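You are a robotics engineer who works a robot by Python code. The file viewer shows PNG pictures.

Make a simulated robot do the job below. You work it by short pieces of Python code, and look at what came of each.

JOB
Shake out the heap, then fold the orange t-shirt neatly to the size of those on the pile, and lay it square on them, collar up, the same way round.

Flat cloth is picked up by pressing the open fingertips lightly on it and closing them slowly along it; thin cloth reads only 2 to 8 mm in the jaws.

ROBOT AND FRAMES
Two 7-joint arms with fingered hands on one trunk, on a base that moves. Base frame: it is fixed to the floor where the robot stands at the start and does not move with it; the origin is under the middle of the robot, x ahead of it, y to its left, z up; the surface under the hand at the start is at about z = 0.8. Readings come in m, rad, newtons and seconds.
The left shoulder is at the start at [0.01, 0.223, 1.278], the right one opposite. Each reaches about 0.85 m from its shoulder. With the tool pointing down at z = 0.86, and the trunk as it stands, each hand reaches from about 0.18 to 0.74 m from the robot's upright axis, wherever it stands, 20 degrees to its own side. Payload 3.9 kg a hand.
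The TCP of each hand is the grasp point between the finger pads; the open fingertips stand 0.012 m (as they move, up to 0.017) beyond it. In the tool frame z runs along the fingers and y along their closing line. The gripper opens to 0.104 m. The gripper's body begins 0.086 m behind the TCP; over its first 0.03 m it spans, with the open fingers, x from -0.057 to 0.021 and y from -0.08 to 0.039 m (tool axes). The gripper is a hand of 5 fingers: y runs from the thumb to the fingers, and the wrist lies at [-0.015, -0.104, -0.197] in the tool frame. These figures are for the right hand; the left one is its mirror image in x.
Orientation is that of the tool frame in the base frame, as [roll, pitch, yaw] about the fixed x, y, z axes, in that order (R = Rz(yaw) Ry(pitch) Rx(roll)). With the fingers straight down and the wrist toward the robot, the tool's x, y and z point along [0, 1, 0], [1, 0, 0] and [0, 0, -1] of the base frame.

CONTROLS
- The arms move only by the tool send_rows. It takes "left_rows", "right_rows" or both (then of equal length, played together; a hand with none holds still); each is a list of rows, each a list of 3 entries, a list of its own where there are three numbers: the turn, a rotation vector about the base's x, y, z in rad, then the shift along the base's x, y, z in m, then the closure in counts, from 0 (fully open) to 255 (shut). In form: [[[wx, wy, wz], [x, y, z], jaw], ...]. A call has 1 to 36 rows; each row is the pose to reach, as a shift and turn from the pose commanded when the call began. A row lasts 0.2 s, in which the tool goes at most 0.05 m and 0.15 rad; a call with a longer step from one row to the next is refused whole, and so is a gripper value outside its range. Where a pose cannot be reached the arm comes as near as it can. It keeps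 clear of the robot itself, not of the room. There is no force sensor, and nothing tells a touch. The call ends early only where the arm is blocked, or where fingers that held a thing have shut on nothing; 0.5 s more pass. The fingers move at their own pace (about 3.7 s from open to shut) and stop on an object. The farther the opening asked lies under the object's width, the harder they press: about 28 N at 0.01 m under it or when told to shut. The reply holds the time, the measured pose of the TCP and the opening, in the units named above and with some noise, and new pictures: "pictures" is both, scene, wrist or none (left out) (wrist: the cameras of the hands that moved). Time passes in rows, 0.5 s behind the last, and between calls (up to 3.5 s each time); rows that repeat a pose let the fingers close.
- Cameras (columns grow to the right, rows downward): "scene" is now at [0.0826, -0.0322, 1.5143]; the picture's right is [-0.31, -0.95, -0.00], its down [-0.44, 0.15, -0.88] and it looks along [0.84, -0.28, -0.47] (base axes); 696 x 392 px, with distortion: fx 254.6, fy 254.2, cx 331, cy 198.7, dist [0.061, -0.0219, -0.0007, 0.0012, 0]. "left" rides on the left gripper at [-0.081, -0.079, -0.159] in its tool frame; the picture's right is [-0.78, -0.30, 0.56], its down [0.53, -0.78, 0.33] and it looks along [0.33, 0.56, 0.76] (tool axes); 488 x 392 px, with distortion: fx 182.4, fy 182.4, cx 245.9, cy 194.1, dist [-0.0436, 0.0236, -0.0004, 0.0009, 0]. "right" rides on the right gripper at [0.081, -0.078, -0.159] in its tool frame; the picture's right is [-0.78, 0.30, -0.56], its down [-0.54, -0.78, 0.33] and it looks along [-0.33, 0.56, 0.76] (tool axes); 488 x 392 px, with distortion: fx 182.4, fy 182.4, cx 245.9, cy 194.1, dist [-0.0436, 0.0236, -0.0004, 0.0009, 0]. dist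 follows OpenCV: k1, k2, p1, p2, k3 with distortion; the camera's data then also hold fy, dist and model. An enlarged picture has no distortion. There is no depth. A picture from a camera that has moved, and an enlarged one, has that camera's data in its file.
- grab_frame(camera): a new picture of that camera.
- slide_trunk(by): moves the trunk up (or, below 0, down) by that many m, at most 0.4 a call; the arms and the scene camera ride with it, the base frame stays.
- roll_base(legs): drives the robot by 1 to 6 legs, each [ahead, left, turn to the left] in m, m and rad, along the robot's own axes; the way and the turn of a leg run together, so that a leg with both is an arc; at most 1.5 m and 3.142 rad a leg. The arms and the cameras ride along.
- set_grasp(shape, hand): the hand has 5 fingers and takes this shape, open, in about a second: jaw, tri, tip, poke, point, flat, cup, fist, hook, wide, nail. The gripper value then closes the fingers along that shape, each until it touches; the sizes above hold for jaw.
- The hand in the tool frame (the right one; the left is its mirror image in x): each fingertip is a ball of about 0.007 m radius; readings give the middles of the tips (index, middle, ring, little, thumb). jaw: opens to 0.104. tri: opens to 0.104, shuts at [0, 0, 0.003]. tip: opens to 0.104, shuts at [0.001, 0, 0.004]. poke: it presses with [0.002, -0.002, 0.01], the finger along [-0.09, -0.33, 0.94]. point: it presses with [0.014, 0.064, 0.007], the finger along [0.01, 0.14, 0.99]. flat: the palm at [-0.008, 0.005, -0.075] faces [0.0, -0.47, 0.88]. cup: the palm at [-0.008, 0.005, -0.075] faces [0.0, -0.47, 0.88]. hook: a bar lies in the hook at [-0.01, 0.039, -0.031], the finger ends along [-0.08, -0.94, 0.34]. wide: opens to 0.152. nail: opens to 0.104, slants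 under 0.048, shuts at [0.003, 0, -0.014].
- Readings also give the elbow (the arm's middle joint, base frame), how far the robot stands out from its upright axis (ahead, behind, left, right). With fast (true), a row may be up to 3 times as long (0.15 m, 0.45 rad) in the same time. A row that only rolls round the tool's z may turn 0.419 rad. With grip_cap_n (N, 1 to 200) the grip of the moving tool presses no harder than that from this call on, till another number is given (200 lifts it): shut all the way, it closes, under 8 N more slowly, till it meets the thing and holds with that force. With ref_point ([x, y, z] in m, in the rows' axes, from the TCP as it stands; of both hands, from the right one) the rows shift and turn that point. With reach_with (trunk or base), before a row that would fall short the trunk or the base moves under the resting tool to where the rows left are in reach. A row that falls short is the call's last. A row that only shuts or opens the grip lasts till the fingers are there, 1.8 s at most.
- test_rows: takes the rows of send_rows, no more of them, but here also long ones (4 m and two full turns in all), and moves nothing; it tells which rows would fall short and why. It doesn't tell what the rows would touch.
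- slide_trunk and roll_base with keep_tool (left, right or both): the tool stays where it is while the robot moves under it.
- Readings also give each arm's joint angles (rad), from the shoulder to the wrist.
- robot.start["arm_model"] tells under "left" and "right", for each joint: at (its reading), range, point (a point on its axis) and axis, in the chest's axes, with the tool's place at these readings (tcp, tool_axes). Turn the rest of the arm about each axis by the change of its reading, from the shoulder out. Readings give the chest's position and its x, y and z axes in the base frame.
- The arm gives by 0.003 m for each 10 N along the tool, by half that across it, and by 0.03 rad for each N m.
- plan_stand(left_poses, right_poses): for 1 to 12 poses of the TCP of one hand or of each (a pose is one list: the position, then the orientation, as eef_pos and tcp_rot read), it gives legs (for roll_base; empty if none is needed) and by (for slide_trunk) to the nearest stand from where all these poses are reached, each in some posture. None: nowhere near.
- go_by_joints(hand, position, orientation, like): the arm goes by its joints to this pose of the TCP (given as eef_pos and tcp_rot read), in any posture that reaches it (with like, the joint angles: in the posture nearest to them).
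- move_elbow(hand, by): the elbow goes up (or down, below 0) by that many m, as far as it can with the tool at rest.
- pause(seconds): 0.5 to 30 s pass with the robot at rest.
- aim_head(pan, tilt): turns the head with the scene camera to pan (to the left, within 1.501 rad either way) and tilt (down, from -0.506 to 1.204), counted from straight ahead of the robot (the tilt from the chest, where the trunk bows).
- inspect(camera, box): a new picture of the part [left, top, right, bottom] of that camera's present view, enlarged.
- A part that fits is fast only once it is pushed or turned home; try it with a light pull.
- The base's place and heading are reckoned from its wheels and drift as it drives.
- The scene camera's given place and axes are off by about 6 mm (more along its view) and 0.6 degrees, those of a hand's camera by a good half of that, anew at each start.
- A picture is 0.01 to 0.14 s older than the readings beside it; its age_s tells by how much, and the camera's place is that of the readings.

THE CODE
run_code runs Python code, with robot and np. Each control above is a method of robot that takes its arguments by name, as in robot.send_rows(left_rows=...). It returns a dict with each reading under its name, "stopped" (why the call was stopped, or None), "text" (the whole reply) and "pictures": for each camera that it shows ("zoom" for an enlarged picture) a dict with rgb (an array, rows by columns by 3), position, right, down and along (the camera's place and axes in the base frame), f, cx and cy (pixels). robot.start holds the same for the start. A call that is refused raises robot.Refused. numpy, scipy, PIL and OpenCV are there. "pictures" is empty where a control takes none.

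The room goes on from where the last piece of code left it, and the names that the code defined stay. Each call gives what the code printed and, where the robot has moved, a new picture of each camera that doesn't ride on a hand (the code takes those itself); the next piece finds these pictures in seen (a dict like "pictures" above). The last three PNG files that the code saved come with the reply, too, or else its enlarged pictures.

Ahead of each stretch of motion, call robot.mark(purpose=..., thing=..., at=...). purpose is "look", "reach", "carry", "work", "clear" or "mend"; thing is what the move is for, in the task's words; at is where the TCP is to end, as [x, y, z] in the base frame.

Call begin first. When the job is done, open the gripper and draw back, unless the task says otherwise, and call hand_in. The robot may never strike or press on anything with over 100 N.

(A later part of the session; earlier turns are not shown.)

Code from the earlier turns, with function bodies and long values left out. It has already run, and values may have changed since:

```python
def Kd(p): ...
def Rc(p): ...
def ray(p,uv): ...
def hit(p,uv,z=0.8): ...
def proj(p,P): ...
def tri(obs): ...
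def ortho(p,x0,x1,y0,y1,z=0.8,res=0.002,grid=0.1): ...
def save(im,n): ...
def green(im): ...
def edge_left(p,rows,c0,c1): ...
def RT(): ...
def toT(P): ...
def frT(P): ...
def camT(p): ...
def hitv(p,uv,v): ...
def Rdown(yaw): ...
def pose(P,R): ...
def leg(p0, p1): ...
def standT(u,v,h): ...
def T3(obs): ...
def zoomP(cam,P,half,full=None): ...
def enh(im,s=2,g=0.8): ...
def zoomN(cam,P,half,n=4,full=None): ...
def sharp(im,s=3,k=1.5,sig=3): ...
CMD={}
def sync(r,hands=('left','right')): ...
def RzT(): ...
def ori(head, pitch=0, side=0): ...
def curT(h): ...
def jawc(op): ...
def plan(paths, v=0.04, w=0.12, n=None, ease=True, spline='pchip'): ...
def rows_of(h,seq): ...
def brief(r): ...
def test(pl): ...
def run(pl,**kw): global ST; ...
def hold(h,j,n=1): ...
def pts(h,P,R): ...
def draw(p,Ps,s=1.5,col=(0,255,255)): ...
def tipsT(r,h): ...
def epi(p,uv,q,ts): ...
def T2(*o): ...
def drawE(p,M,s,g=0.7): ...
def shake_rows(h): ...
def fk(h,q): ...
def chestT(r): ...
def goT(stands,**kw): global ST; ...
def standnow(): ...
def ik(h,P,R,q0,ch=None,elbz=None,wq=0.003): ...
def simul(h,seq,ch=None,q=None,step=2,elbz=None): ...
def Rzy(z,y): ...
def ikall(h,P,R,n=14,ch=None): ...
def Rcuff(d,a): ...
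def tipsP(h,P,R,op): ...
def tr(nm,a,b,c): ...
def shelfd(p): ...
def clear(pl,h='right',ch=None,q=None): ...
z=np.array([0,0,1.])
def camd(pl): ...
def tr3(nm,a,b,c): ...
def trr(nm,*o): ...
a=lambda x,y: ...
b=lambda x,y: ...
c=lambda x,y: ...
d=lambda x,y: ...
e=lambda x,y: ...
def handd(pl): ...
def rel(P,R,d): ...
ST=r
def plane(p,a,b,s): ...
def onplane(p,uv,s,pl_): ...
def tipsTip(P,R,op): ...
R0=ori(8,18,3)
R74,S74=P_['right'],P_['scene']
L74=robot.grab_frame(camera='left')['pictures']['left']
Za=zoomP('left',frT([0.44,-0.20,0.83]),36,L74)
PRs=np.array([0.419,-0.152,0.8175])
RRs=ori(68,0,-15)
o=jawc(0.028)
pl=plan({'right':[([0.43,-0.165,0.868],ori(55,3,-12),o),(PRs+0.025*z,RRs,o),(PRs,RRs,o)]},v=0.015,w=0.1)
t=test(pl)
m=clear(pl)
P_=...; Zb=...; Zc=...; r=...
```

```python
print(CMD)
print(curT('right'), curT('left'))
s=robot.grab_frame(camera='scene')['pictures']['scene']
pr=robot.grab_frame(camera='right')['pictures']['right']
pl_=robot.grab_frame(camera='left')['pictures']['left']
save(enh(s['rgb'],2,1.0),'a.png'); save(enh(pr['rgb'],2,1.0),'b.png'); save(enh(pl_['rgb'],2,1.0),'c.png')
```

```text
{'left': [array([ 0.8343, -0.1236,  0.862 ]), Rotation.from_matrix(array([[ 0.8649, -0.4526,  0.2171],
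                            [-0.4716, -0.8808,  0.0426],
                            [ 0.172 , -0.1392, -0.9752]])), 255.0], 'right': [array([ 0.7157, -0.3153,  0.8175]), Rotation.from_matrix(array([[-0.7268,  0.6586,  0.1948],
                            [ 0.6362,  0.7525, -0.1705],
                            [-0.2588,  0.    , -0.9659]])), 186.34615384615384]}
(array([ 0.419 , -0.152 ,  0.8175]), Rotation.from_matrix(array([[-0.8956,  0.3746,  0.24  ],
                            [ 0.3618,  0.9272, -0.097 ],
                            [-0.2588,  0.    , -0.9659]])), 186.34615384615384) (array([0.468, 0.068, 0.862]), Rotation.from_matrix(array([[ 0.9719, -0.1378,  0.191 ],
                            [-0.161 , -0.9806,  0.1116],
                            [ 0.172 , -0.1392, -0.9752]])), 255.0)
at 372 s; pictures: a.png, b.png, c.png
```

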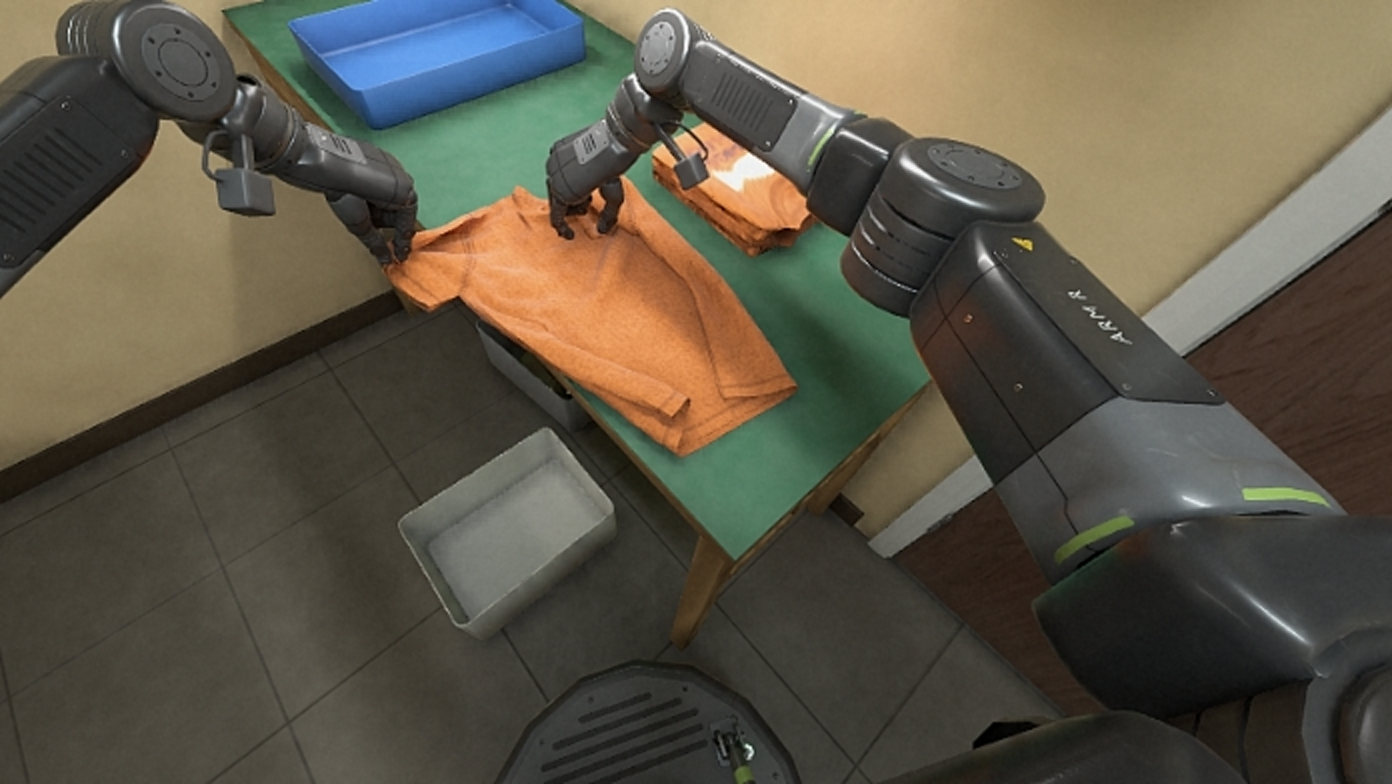

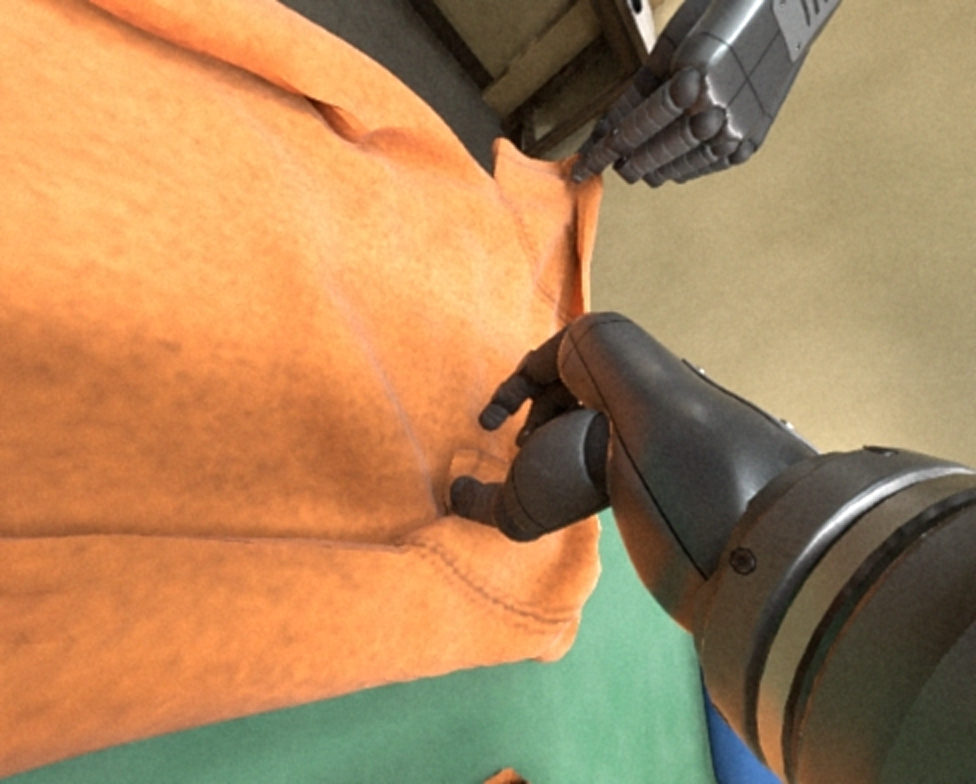

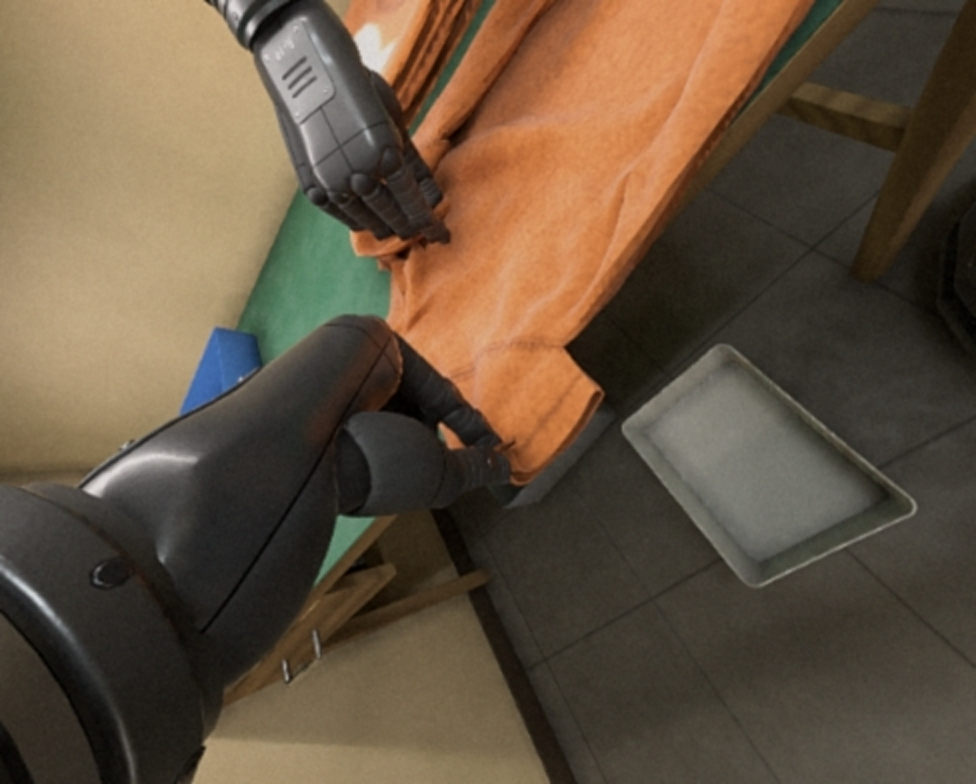

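```python
robot.mark(purpose='mend',thing='right sleeve of the orange t-shirt',at=frT([0.43,-0.143,0.848]).tolist())
pl={'right':[(PRs,RRs,255)]*2+[(np.array(PRs)+[0.002,0.002,0.008],RRs,255),(np.array(PRs)+[0.006,0.005,0.019],RRs,255),(np.array(PRs)+[0.011,0.009,0.03],RRs,255)]}
clear(pl); t=test(pl); print('short' in t['text'])
r=run(pl)
zs=zoomP('scene',frT([0.44,-0.15,0.83]),45)
zr=zoomP('right',frT([0.44,-0.15,0.83]),70)
zl=zoomP('left',frT([0.44,-0.15,0.83]),55)
save(enh(zs['rgb'],1,1.0),'a.png'); save(enh(zr['rgb'],1,1.2),'b.png'); save(enh(zl['rgb'],1,1.0),'c.png')
```

```text
right shelf dist elbow/forearm/cam, wall dist elbow [0.184 0.148 0.217 0.356] last elbow [ 0.06 -0.18  1.04]
5 rows: every row is in reach
False
left T [0.469  0.0685 0.8617] open 0.0 elbow [0.3  0.4  1.03] q [1.581, 0.449, -1.288, 1.138, 1.548, -1.22, -0.712]
right T [ 0.4306 -0.1426  0.847 ] open 0.0 elbow [ 0.06 -0.18  1.04] q [1.623, 0.25, -1.379, 0.607, 1.96, -1.203, -1.457]
t 375.1 stopped None chest [-0.152  0.227  1.073] [-0.19, 0.201]
at 375 s; pictures: scene, a.png, b.png, c.png
```

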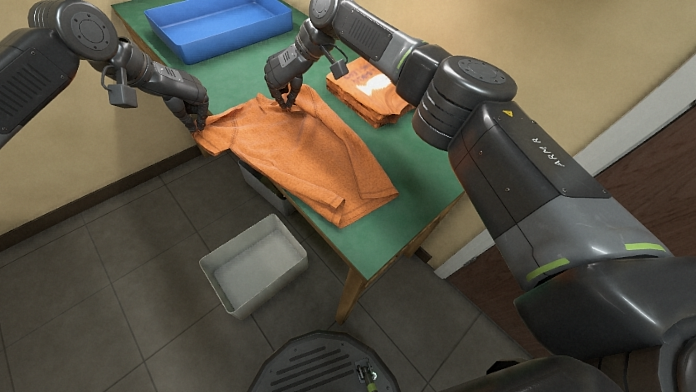

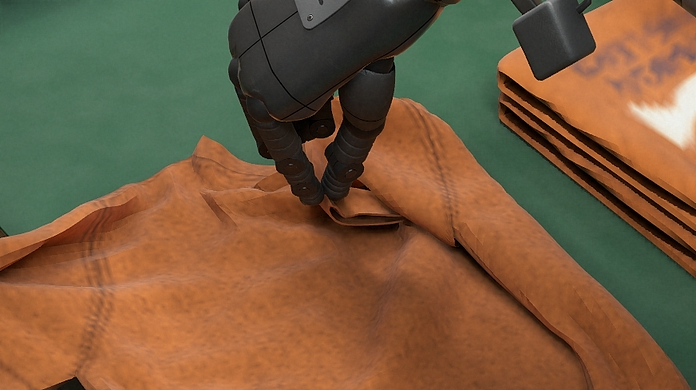

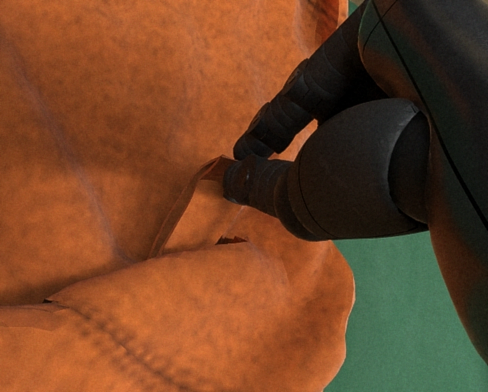

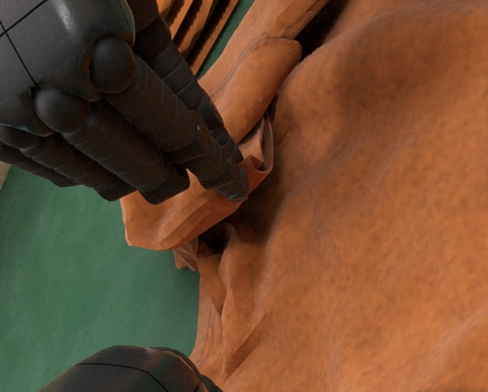

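```python
robot.mark(purpose='mend',thing='right sleeve of the orange t-shirt',at=frT([0.462,-0.118,0.838]).tolist())
pl=plan({'right':[((0.447,-0.128,0.856),ori(55,2,-14),255),((0.461,-0.118,0.842),ori(40,5,-12),255)]},v=0.015,w=0.10)
m=clear(pl); t=test(pl); print(t['text'], len(pl['right']), handd(pl), camd(pl))
if 'short' not in t['text'] and m[0]>0.085 and m[1]>0.085:
    r=run(pl)
    zs=zoomP('scene',frT([0.44,-0.15,0.83]),45)
    zr=zoomP('right',frT([0.44,-0.15,0.83]),90)
    zl=zoomP('left',frT([0.44,-0.15,0.83]),55)
    save(enh(zs['rgb'],1,1.0),'a.png'); save(enh(zr['rgb'],1,1.2),'b.png'); save(enh(zl['rgb'],1,1.0),'c.png')
```

```text
right shelf dist elbow/forearm/cam, wall dist elbow [0.181 0.144 0.217 0.357] last elbow [ 0.05 -0.19  1.04]
7 rows: every row is in reach
Traceback (most recent call last):
  File "code146", line 3, in <module>
    m=clear(pl); t=test(pl); print(t['text'], len(pl['right']), handd(pl), camd(pl))
                                                                           ~~~~^^^^
  File "code110", line 1, in camd
    def camd(pl): return min(np.linalg.norm(x-y) for a,b in zip(pl['left'],pl['right']) for x in pts('left',*a[:2]).values() for y in pts('right',*b[:2]).values())
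                                                                ~~^^^^^^^^
KeyError: 'left'
at 375 s; pictures: scene
```

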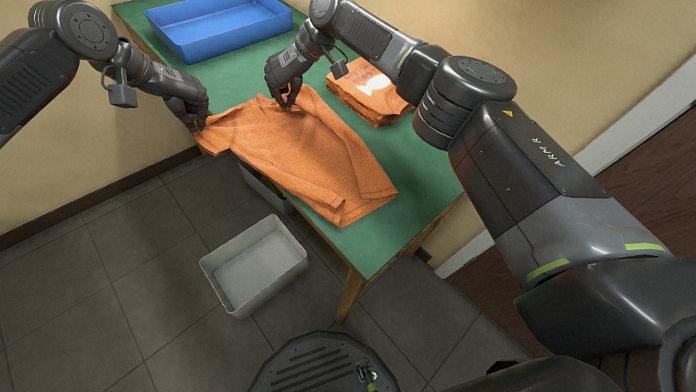

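```python
def both(pl):
    n=len(next(iter(pl.values()))); return {h:(pl[h] if h in pl else hold(h,CMD[h][2],n)) for h in('left','right')}
print(camd(both(pl)))
def look3(P,a=45,b=90,c=55,g=(1,1.2,1)):
    global zs,zr,zl
    zs=zoomP('scene',frT(P),a); save(enh(zs['rgb'],1,g[0]),'a.png')
    zr=zoomP('right',frT(P),b); save(enh(zr['rgb'],1,g[1]),'b.png')
    zl=zoomP('left',frT(P),c); save(enh(zl['rgb'],1,g[2]),'c.png')
if camd(both(pl))>0.1:
    r=run(pl); look3([0.44,-0.15,0.83])
```

```text
0.24006978829261938
left T [0.4687 0.0683 0.8619] open 0.0 elbow [0.3  0.4  1.03] q [1.58, 0.449, -1.288, 1.136, 1.548, -1.218, -0.714]
right T [ 0.4613 -0.1182  0.8419] open 0.0 elbow [ 0.05 -0.19  1.04] q [1.635, 0.297, -1.531, 0.852, 1.806, -0.82, -0.761]
t 377.1 stopped None chest [-0.152  0.227  1.073] [-0.19, 0.201]
at 377 s; pictures: scene, a.png, b.png, c.png
```

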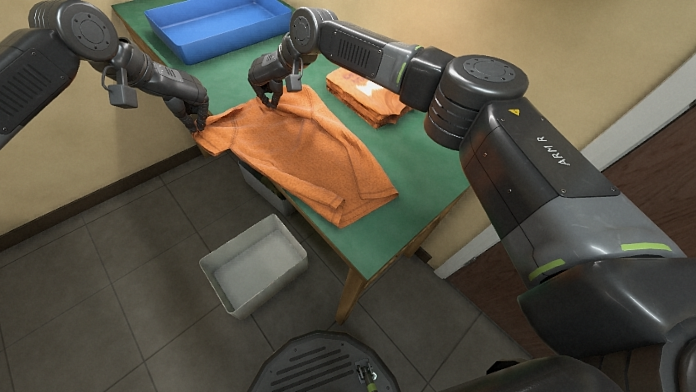

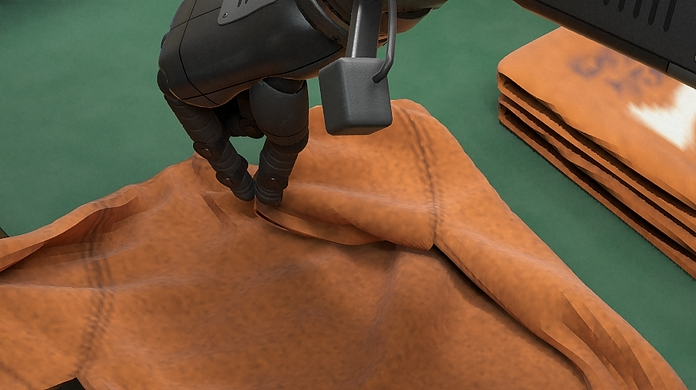

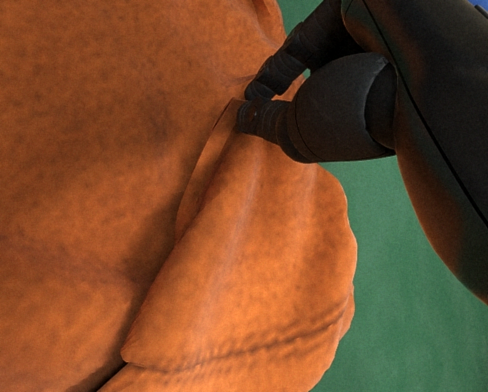

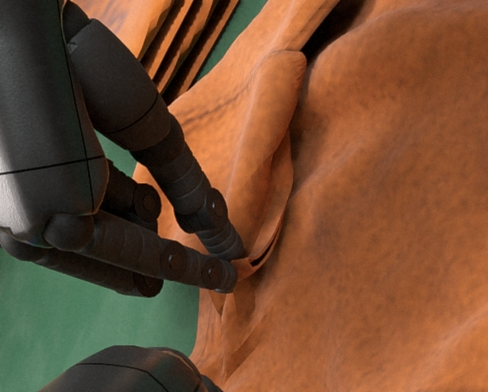

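```python
print(T2((zs,(433,248),1),(zr,(124,360),1)))
print(T2((zs,(433,248),1),(zr,(124,360),1),(zl,(303,54),1)))
print('shoulder seam top', T2((zs,(398,100),1),(zr,(355,305),1)))
print('pinch',T2((zs,(256,208),1),(zr,(232,100),1)))
pr=robot.grab_frame(camera='right')['pictures']['right']
save(ortho(camT(pr),0.25,0.62,-0.33,0.02,0.82,0.0005,0.05),'a.png')
s=robot.grab_frame(camera='scene')['pictures']['scene']
z2=zoomP('scene',frT([0.33,-0.12,0.81]),100)
save(ortho(camT(z2),0.02,0.62,-0.35,0.12,0.812,0.0007,0.05),'b.png')
```

```text
(array([ 0.3682, -0.1617,  0.8347]), array([0.0039, 0.0039]))
(array([ 0.3704, -0.1633,  0.8337]), array([0.0044, 0.0038, 0.0028]))
shoulder seam top (array([ 0.4001, -0.1615,  0.906 ]), array([0.0014, 0.0014]))
pinch (array([ 0.4708, -0.1078,  0.8172]), array([0.005, 0.005]))
at 377 s; pictures: a.png, b.png
```

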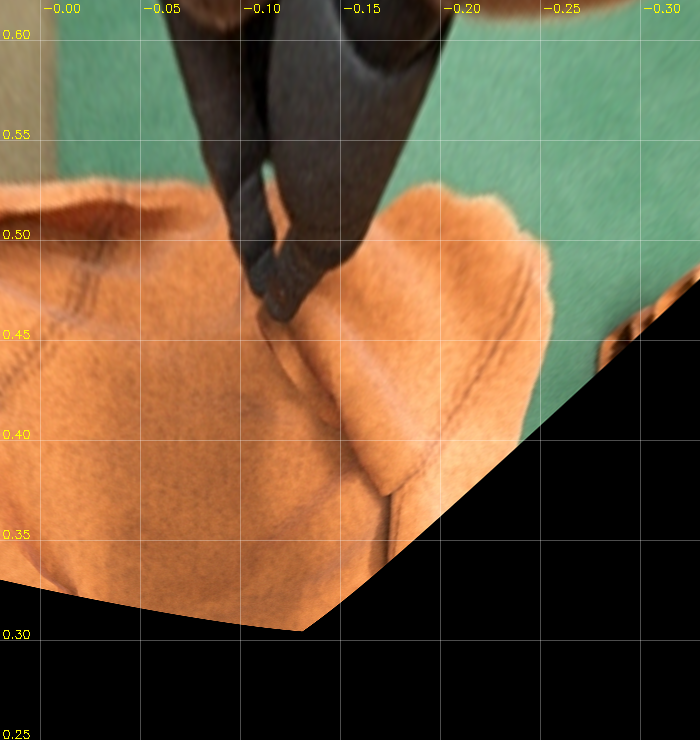

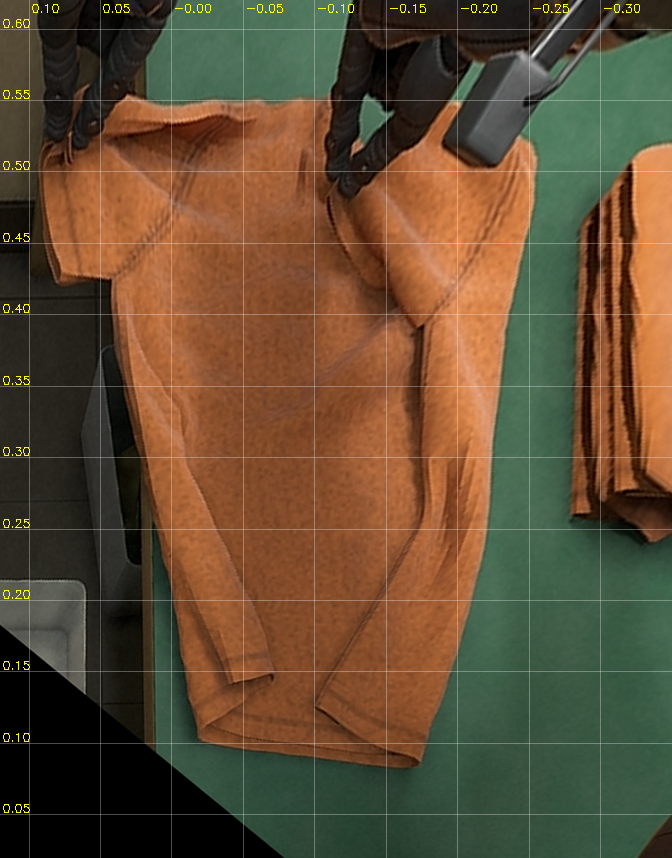

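```python
robot.mark(purpose='mend',thing='right sleeve of the orange t-shirt',at=frT([0.445,-0.168,0.915]).tolist())
pl=plan({'right':[((0.456,-0.135,0.885),ori(38,6,-10),255),((0.445,-0.168,0.917),ori(36,8,-6),255)]},v=0.022,w=0.10)
m=clear(pl); t=test(pl); print(t['text'], camd(both(pl)))
if 'short' not in t['text'] and m[0]>0.085 and m[1]>0.085:
    r=run(pl); look3([0.42,-0.17,0.85],50,110,60)
```

```text
right shelf dist elbow/forearm/cam, wall dist elbow [0.149 0.092 0.158 0.339] last elbow [ 0.04 -0.21  1.07]
6 rows: every row is in reach
every row is in reach
right fingertips at the last pose, as now bent (base frame): [[0.742, -0.337, 0.913], [0.726, -0.345, 0.976], [0.727, -0.36, 0.984], [0.73, -0.372, 0.989], [0.73, -0.341, 0.912]] 0.24103645688023428
left T [0.4688 0.0683 0.8618] open 0.0 elbow [0.3  0.4  1.03] q [1.583, 0.45, -1.288, 1.14, 1.548, -1.22, -0.712]
right T [ 0.4453 -0.169   0.9173] open 0.0 elbow [ 0.03 -0.21  1.07] q [1.73, 0.365, -1.449, 0.763, 1.941, -1.002, -0.803]
t 378.8 stopped None chest [-0.152  0.226  1.072] [-0.19, 0.201]
at 379 s; pictures: scene, a.png, b.png, c.png
```

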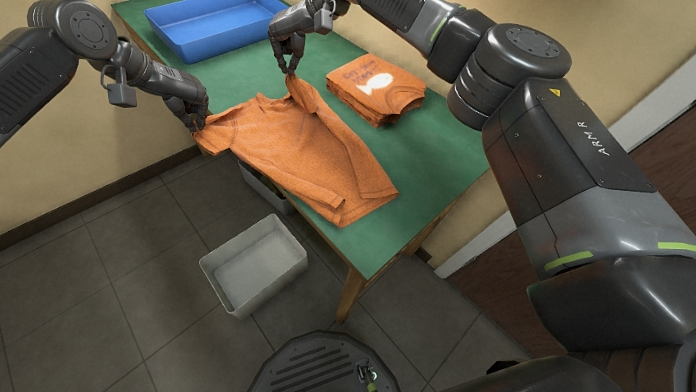

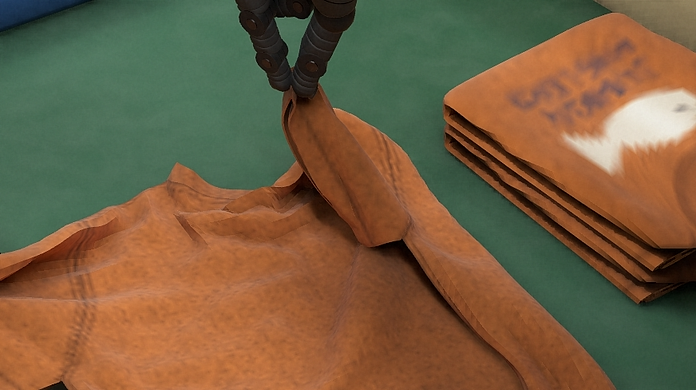

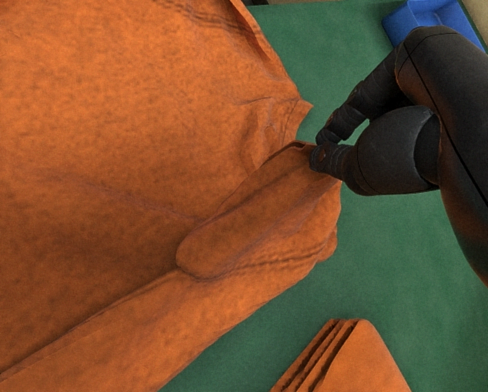

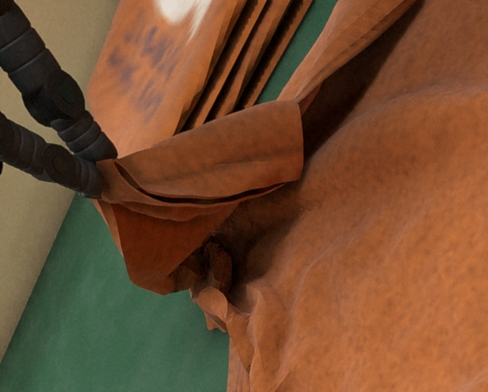

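```python
look3([0.52,-0.17,0.815],24,45,32,g=(0.8,0.9,0.7))
```

```text
at 379 s; pictures: a.png, b.png, c.png
```

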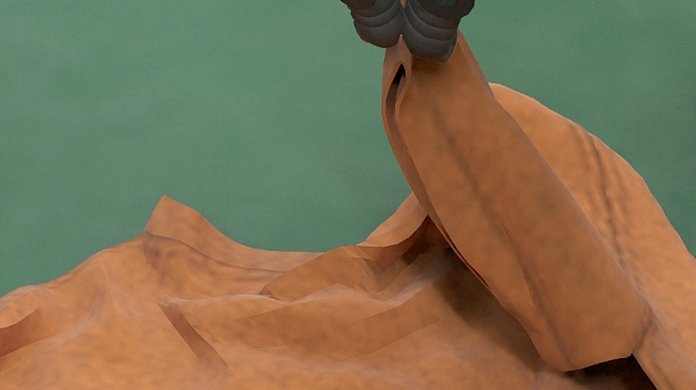

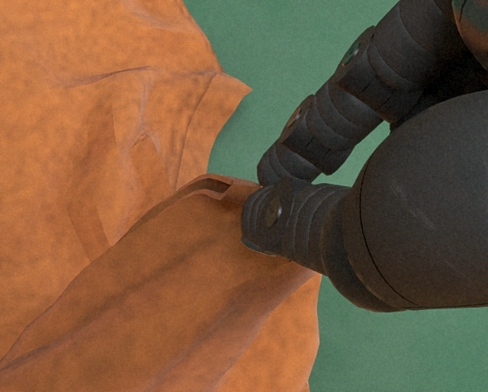

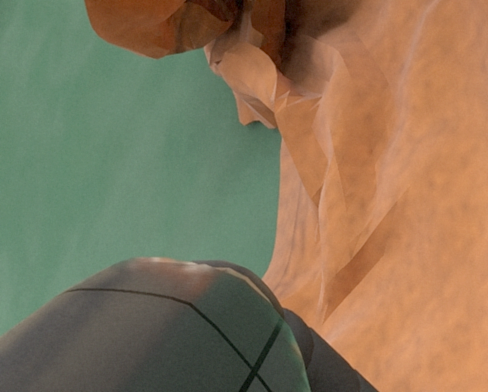

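```python
robot.mark(purpose='work',thing='right sleeve of the orange t-shirt',at=frT([0.463,-0.124,0.828]).tolist())
pl=plan({'right':[((0.454,-0.138,0.882),ori(40,6,-10),255),((0.463,-0.124,0.829),ori(42,6,-12),255)]},v=0.022,w=0.10)
m=clear(pl); t=test(pl); print(t['text'][:40], camd(both(pl)))
if 'short' not in t['text'] and m[0]>0.085 and m[1]>0.085:
    r=run(pl); look3([0.43,-0.16,0.82],50,110,60)
```

```text
right shelf dist elbow/forearm/cam, wall dist elbow [0.151 0.097 0.168 0.34 ] last elbow [ 0.05 -0.19  1.03]
7 rows: every row is in reach
every row is in reach
right fingertips a 0.25385147160979116
left T [0.4688 0.0683 0.8617] open 0.0 elbow [0.3  0.4  1.03] q [1.581, 0.449, -1.288, 1.138, 1.548, -1.22, -0.712]
right T [ 0.4635 -0.1237  0.8287] open 0.0 elbow [ 0.05 -0.19  1.03] q [1.6, 0.283, -1.501, 0.789, 1.857, -0.826, -0.876]
t 380.9 stopped None chest [-0.152  0.227  1.073] [-0.19, 0.201]
at 381 s; pictures: scene, a.png, b.png, c.png
```

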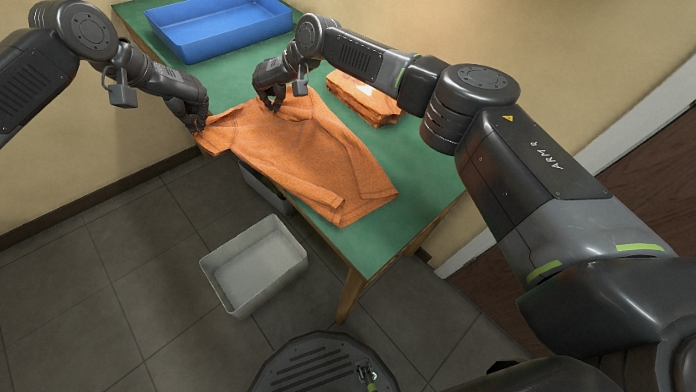

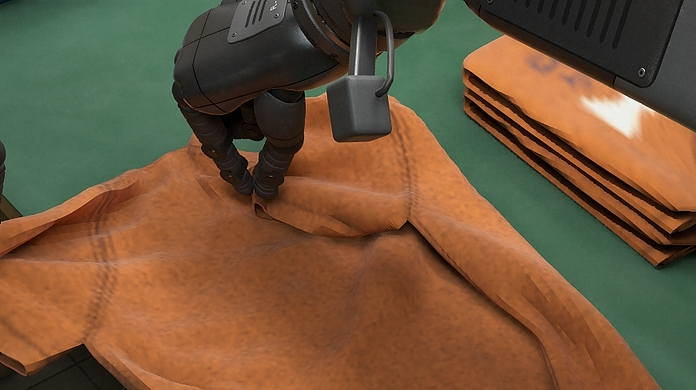

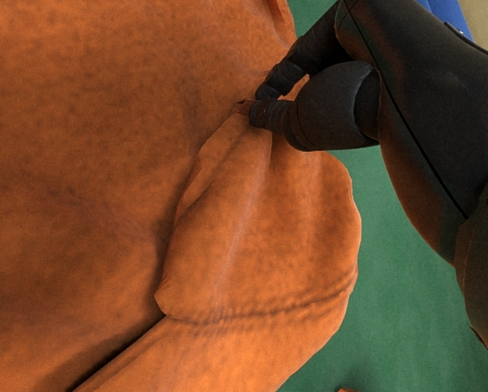

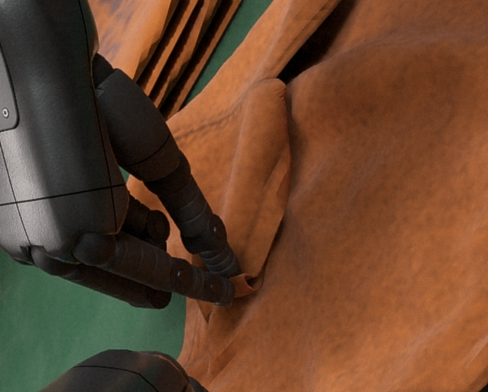

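```python
robot.mark(purpose='clear',thing='right sleeve of the orange t-shirt',at=frT([0.44,-0.11,0.89]).tolist())
P,R,_=curT('right'); d=np.array([np.cos(np.radians(42)),np.sin(np.radians(42)),0])
rows=rel(P,R,d*0.8)
Pl=rows[-1][0]
rows+=[(Pl+[-0.005,0.001,0.017],R,jawc(0.032)),(Pl+[-0.018,0.002,0.032],R,jawc(0.032))]
pl={'right':rows}
m=clear(pl); t=test(pl); print(t['text'][:40])
if 'short' not in t['text'] and m[0]>0.085 and m[1]>0.085:
    r=run(pl)
    zs=zoomP('scene',frT([0.45,-0.16,0.82]),50); save(zs['rgb'],'a.png')
    zh=zoomP('scene',frT([0.15,-0.07,0.81]),32); save(enh(zh['rgb'],1,0.9),'b.png')
    zl=zoomP('left',frT([0.43,-0.16,0.82]),65); save(zl['rgb'],'c.png')
```

```text
right shelf dist elbow/forearm/cam, wall dist elbow [0.158 0.128 0.22  0.347] last elbow [ 0.04 -0.2   1.06]
9 rows: every row is in reach
every row is in reach
right fingertips a
left T [0.469  0.0685 0.8615] open 0.0 elbow [0.3  0.4  1.03] q [1.581, 0.449, -1.288, 1.136, 1.548, -1.22, -0.714]
right T [ 0.4544 -0.1142  0.8867] open 0.0286 elbow [ 0.04 -0.2   1.07] q [1.71, 0.337, -1.536, 0.92, 1.85, -0.867, -0.742]
t 383.2 stopped None chest [-0.152  0.227  1.073] [-0.19, 0.201]
at 383 s; pictures: scene, a.png, b.png, c.png
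```

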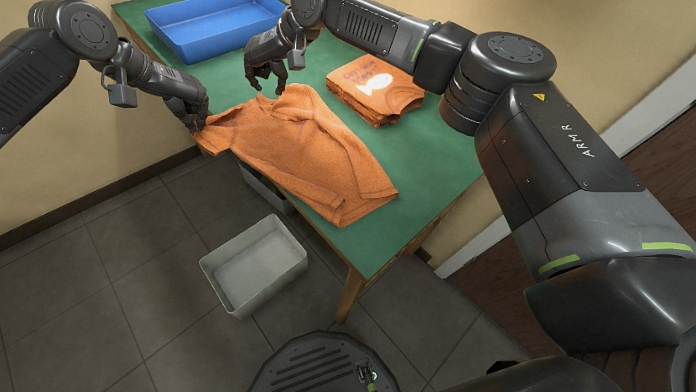

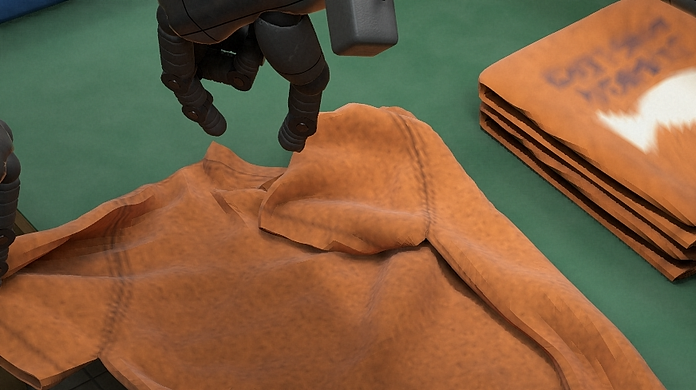

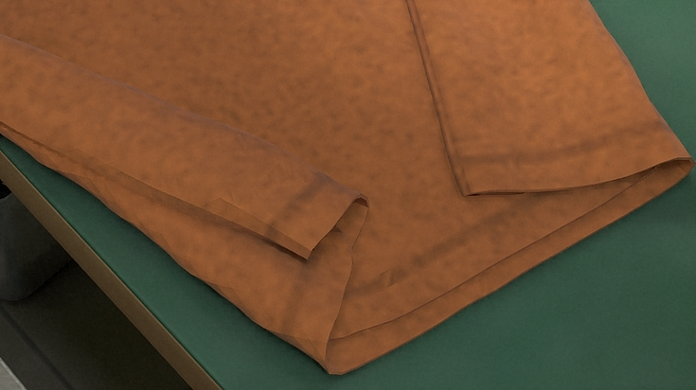

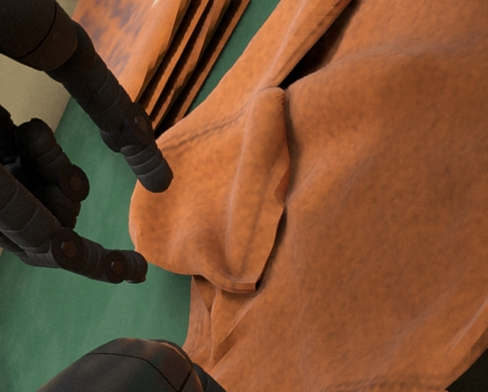

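```python
robot.mark(purpose='reach',thing='hem corner of the orange t-shirt',at=frT([0.135,-0.108,0.865]).tolist())
pl=plan({'right':[((0.30,-0.11,0.895),ori(60,2,-12),jawc(0.032)),((0.138,-0.108,0.865),ori(80,0,-10),jawc(0.032))]},v=0.04,w=0.12)
m=clear(pl); t=test(pl); print(t['text'][:40],len(pl['right']))
if 'short' not in t['text'] and m[0]>0.085 and m[1]>0.085:
    r=run(pl)
    pr=robot.grab_frame(camera='right')['pictures']['right']
    save(enh(pr['rgb'],2,1.1),'a.png')
    save(ortho(camT(pr),0.04,0.42,-0.28,0.04,0.81,0.0005,0.05),'b.png')
    zs=zoomP('scene',frT([0.33,-0.12,0.81]),100)
    save(ortho(camT(zs),0.02,0.62,-0.35,0.12,0.812,0.0007,0.05),'c.png')
```

```text
right shelf dist elbow/forearm/cam, wall dist elbow [0.15  0.107 0.187 0.232] last elbow [-0.18 -0.32  1.06]
10 rows: every row is in reach
every row is in reach
right fingertips a 10
left T [0.4683 0.0677 0.8619] open 0.0 elbow [0.3  0.4  1.03] q [1.583, 0.447, -1.286, 1.134, 1.55, -1.222, -0.714]
right T [ 0.1388 -0.1081  0.8648] open 0.0286 elbow [-0.18 -0.32  1.06] q [1.644, 1.114, -1.492, 1.986, 2.021, -1.11, -1.121]
t 386.2 stopped None chest [-0.153  0.226  1.072] [-0.19, 0.201]
at 386 s; pictures: scene, a.png, b.png, c.png
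```

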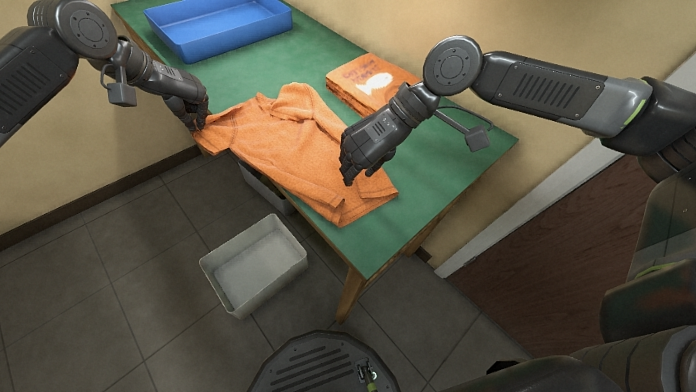

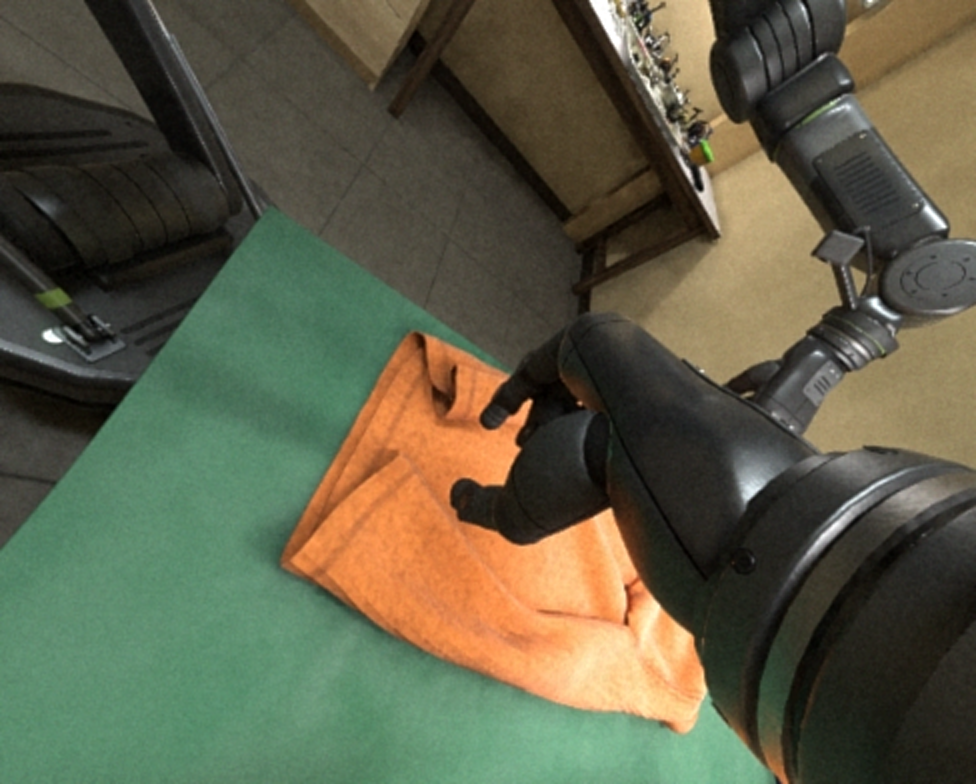

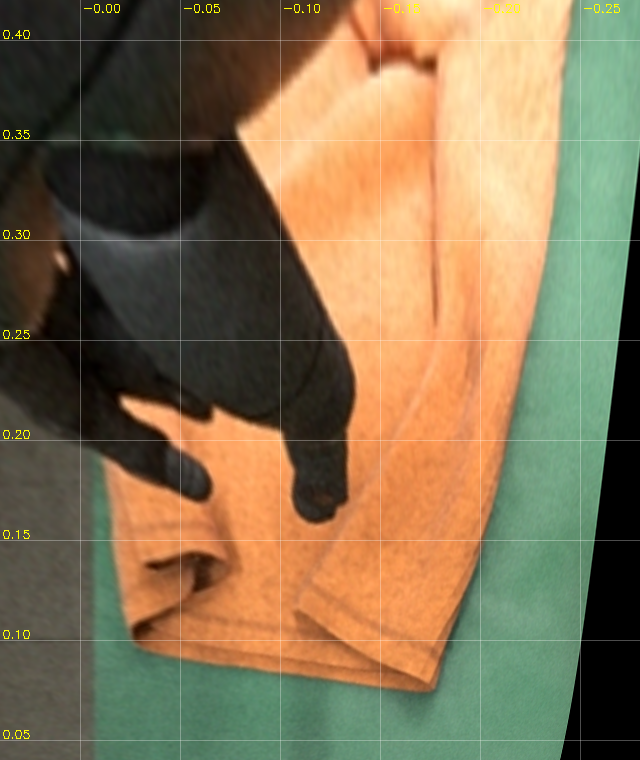

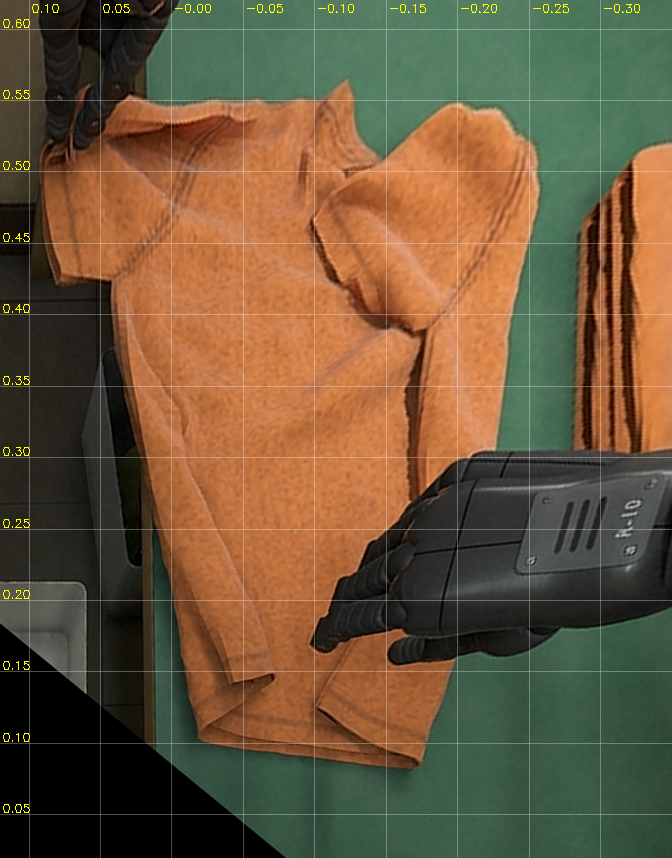

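```python
zr=zoomP('right',frT([0.125,-0.085,0.81]),48); save(enh(zr['rgb'],1,1.1),'a.png')
zh=zoomP('scene',frT([0.13,-0.085,0.81]),30); save(enh(zh['rgb'],1,0.9),'b.png')
```

```text
at 386 s; pictures: a.png, b.png
```

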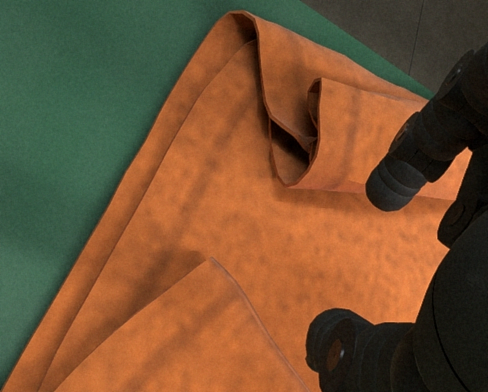

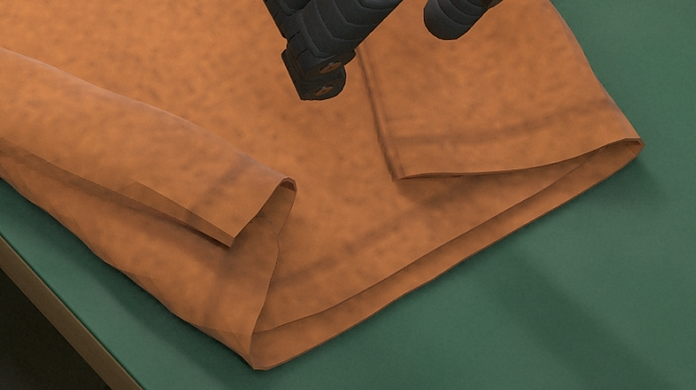

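```python
print('R flap corner',T2((zr,(211,258),1),(zh,(399,178),1)))
print('L seam corner',T2((zr,(321,79),1),(zh,(231,245),1)))
print('L ridge',T2((zr,(290,187),1),(zh,(292,180),1)))
print('L fold corner',T2((zr,(238,12),1),(zh,(258,369),1)))
print('index tip',T2((zr,(390,190),1),(zh,(322,82),1)), tipsT(ST,'right'))
print('thumb tip',T2((zr,(330,335),1),(zh,(447,22),1)))
```

```text
R flap corner (array([ 0.1261, -0.1049,  0.802 ]), array([0.0032, 0.0032]))
L seam corner (array([ 0.136 , -0.0375,  0.8193]), array([0.0018, 0.0018]))
L ridge (array([ 0.1449, -0.0736,  0.8073]), array([0.0039, 0.0039]))
L fold corner (array([ 0.1047, -0.0219,  0.8041]), array([0.0008, 0.0008]))
index tip (array([ 0.1477, -0.0817,  0.8539]), array([0.002, 0.002])) [[ 0.1432 -0.0861  0.8606]
 [ 0.1385 -0.1131  0.9125]
 [ 0.1522 -0.118   0.9237]
 [ 0.1621 -0.12    0.9316]
 [ 0.1348 -0.1324  0.8619]]
thumb tip (array([ 0.1389, -0.1277,  0.8538]), array([0.0033, 0.0033]))
at 386 s; pictures: none, as the robot has not moved
```

```python
Rq=ori(68,-4,-10); dq=np.array([np.cos(np.radians(68)),np.sin(np.radians(68)),0])
Pq=np.array([0.1265,-0.1245,0.8155])
print(tipsTip(Pq,Rq,0.024), tipsTip(Pq+dq*0.011,Rq,0.0))
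robot.mark(purpose='reach',thing='hem corner of the right flap',at=frT(Pq).tolist())
pl=plan({'right':[(Pq+[0,0,0.018],Rq,jawc(0.027)),(Pq,Rq,jawc(0.027))]},v=0.016,w=0.1)
m=clear(pl); t=test(pl); print(t['text'][:40],len(pl['right']))
if 'short' not in t['text'] and m[0]>0.085 and m[1]>0.085:
    r=run(pl); print(tipsT(r,'right'))
    zr=zoomP('right',frT([0.125,-0.115,0.81]),48); save(enh(zr['rgb'],1,1.0),'a.png')
    zh=zoomP('scene',frT([0.13,-0.10,0.81]),30); save(enh(zh['rgb'],1,0.9),'b.png')
```

```text
[[ 0.134  -0.1073  0.8112]
 [ 0.1197 -0.1423  0.8149]] [[ 0.1336 -0.1082  0.8121]
 [ 0.1283 -0.121   0.814 ]]
right shelf dist elbow/forearm/cam, wall dist elbow [0.258 0.15  0.226 0.231] last elbow [-0.2  -0.32  1.05]
5 rows: every row is in reach
every row is in reach
right fingertips a 5
left T [0.4683 0.0678 0.8618] open 0.0 elbow [0.3  0.4  1.03] q [1.58, 0.445, -1.288, 1.129, 1.55, -1.218, -0.717]
right T [ 0.1266 -0.1243  0.8154] open 0.0248 elbow [-0.2  -0.32  1.05] q [1.597, 1.176, -1.593, 2.072, 1.782, -0.953, -0.895]
t 387.7 stopped None chest [-0.154  0.226  1.073] [-0.19, 0.201]
[[ 0.1342 -0.106   0.81  ]
 [ 0.1265 -0.1259  0.8634]
 [ 0.1392 -0.1326  0.8748]
 [ 0.1486 -0.1361  0.8827]
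 [ 0.1197 -0.1443  0.8142]]
at 388 s; pictures: scene, a.png, b.png
```

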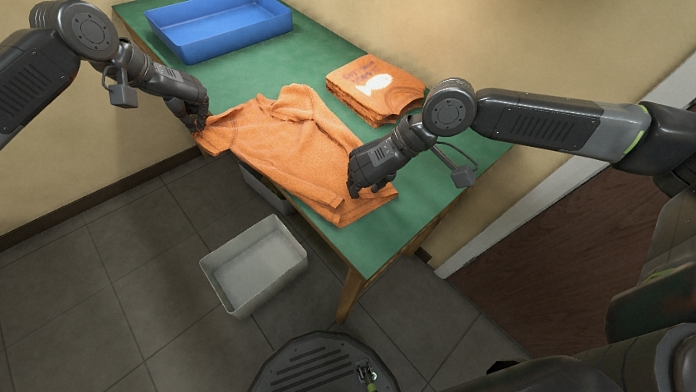

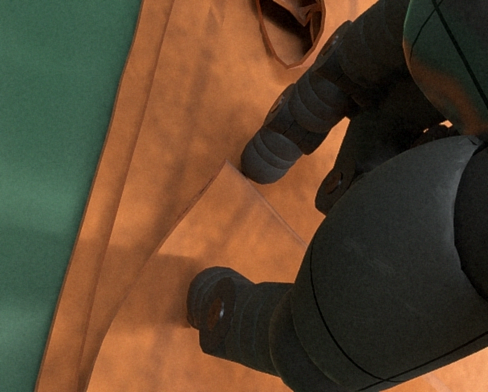

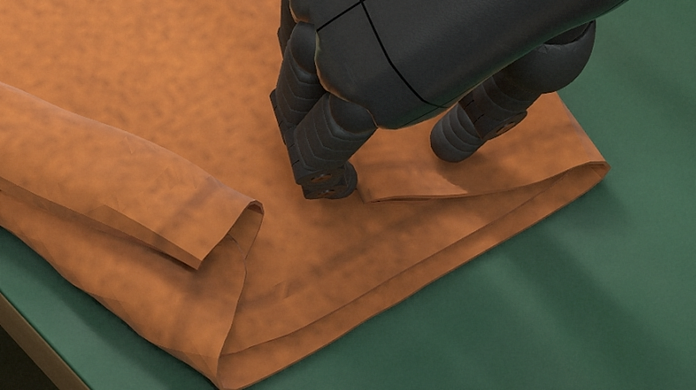

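```python
robot.mark(purpose='mend',thing='hem corner of the right flap',at=frT([0.122,-0.118,0.835]).tolist())
rows=[(Pq+dq*0.002,Rq,jawc(0.020)),(Pq+dq*0.0045,Rq,jawc(0.014)),(Pq+dq*0.007,Rq,jawc(0.008)),(Pq+dq*0.009,Rq,255),(Pq+dq*0.009,Rq,255),(Pq+dq*0.009+[-0.002,0,0.008],Rq,255),(Pq+dq*0.009+[-0.007,-0.002,0.018],Rq,255)]
r=run({'right':rows})
zr=zoomP('right',frT([0.125,-0.115,0.82]),55); save(enh(zr['rgb'],1,1.0),'a.png')
zh=zoomP('scene',frT([0.13,-0.10,0.81]),34); save(enh(zh['rgb'],1,0.9),'b.png')
```

```text
left T [0.4684 0.0679 0.8618] open 0.0 elbow [0.3  0.4  1.03] q [1.58, 0.445, -1.288, 1.129, 1.55, -1.22, -0.717]
right T [ 0.1229 -0.1184  0.8336] open 0.0073 elbow [-0.21 -0.32  1.05] q [1.623, 1.185, -1.564, 2.105, 1.792, -0.988, -0.855]
t 389.7 stopped None chest [-0.154  0.226  1.073] [-0.19, 0.201]
at 390 s; pictures: scene, a.png, b.png
```

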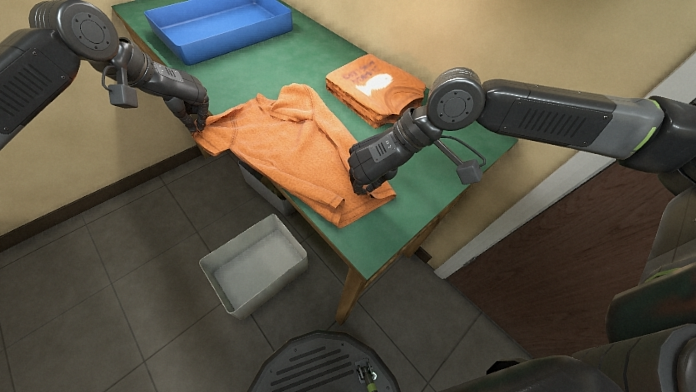

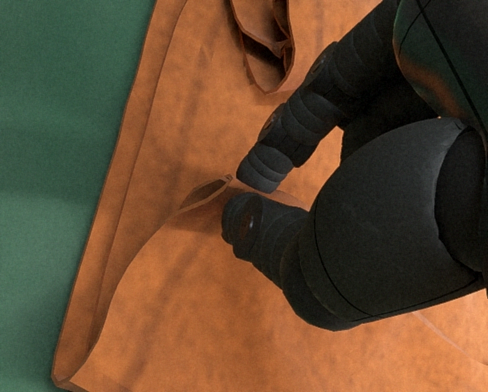

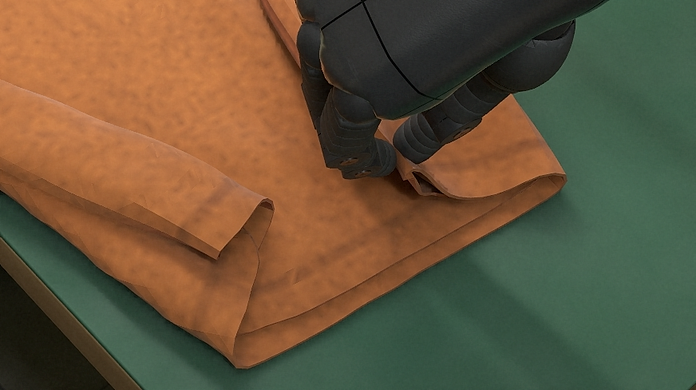

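```python
robot.mark(purpose='mend',thing='hem corner of the right flap',at=frT([0.096,-0.136,0.822]).tolist())
Rq2=ori(74,-4,-10)
pl=plan({'right':[((0.104,-0.135,0.848),Rq2,255),((0.094,-0.138,0.836),Rq2,255),((0.096,-0.135,0.822),Rq2,255)]},v=0.014,w=0.1)
r=run(pl)
pr=robot.grab_frame(camera='right')['pictures']['right']
save(enh(pr['rgb'],2,1.1),'a.png')
save(ortho(camT(pr),0.04,0.42,-0.28,0.04,0.81,0.0005,0.05),'b.png')
zs=zoomP('scene',frT([0.33,-0.12,0.81]),100)
save(ortho(camT(zs),0.02,0.62,-0.35,0.12,0.812,0.0007,0.05),'c.png')
```

```text
left T [0.4683 0.0676 0.8618] open 0.0 elbow [0.3  0.4  1.03] q [1.58, 0.445, -1.288, 1.129, 1.55, -1.22, -0.717]
right T [ 0.0969 -0.1346  0.8216] open 0.0069 elbow [-0.23 -0.32  1.05] q [1.571, 1.264, -1.548, 2.105, 1.869, -1.023, -1.061]
t 391.6 stopped None chest [-0.154  0.226  1.073] [-0.19, 0.201]
at 394 s; pictures: scene, a.png, b.png, c.png
```

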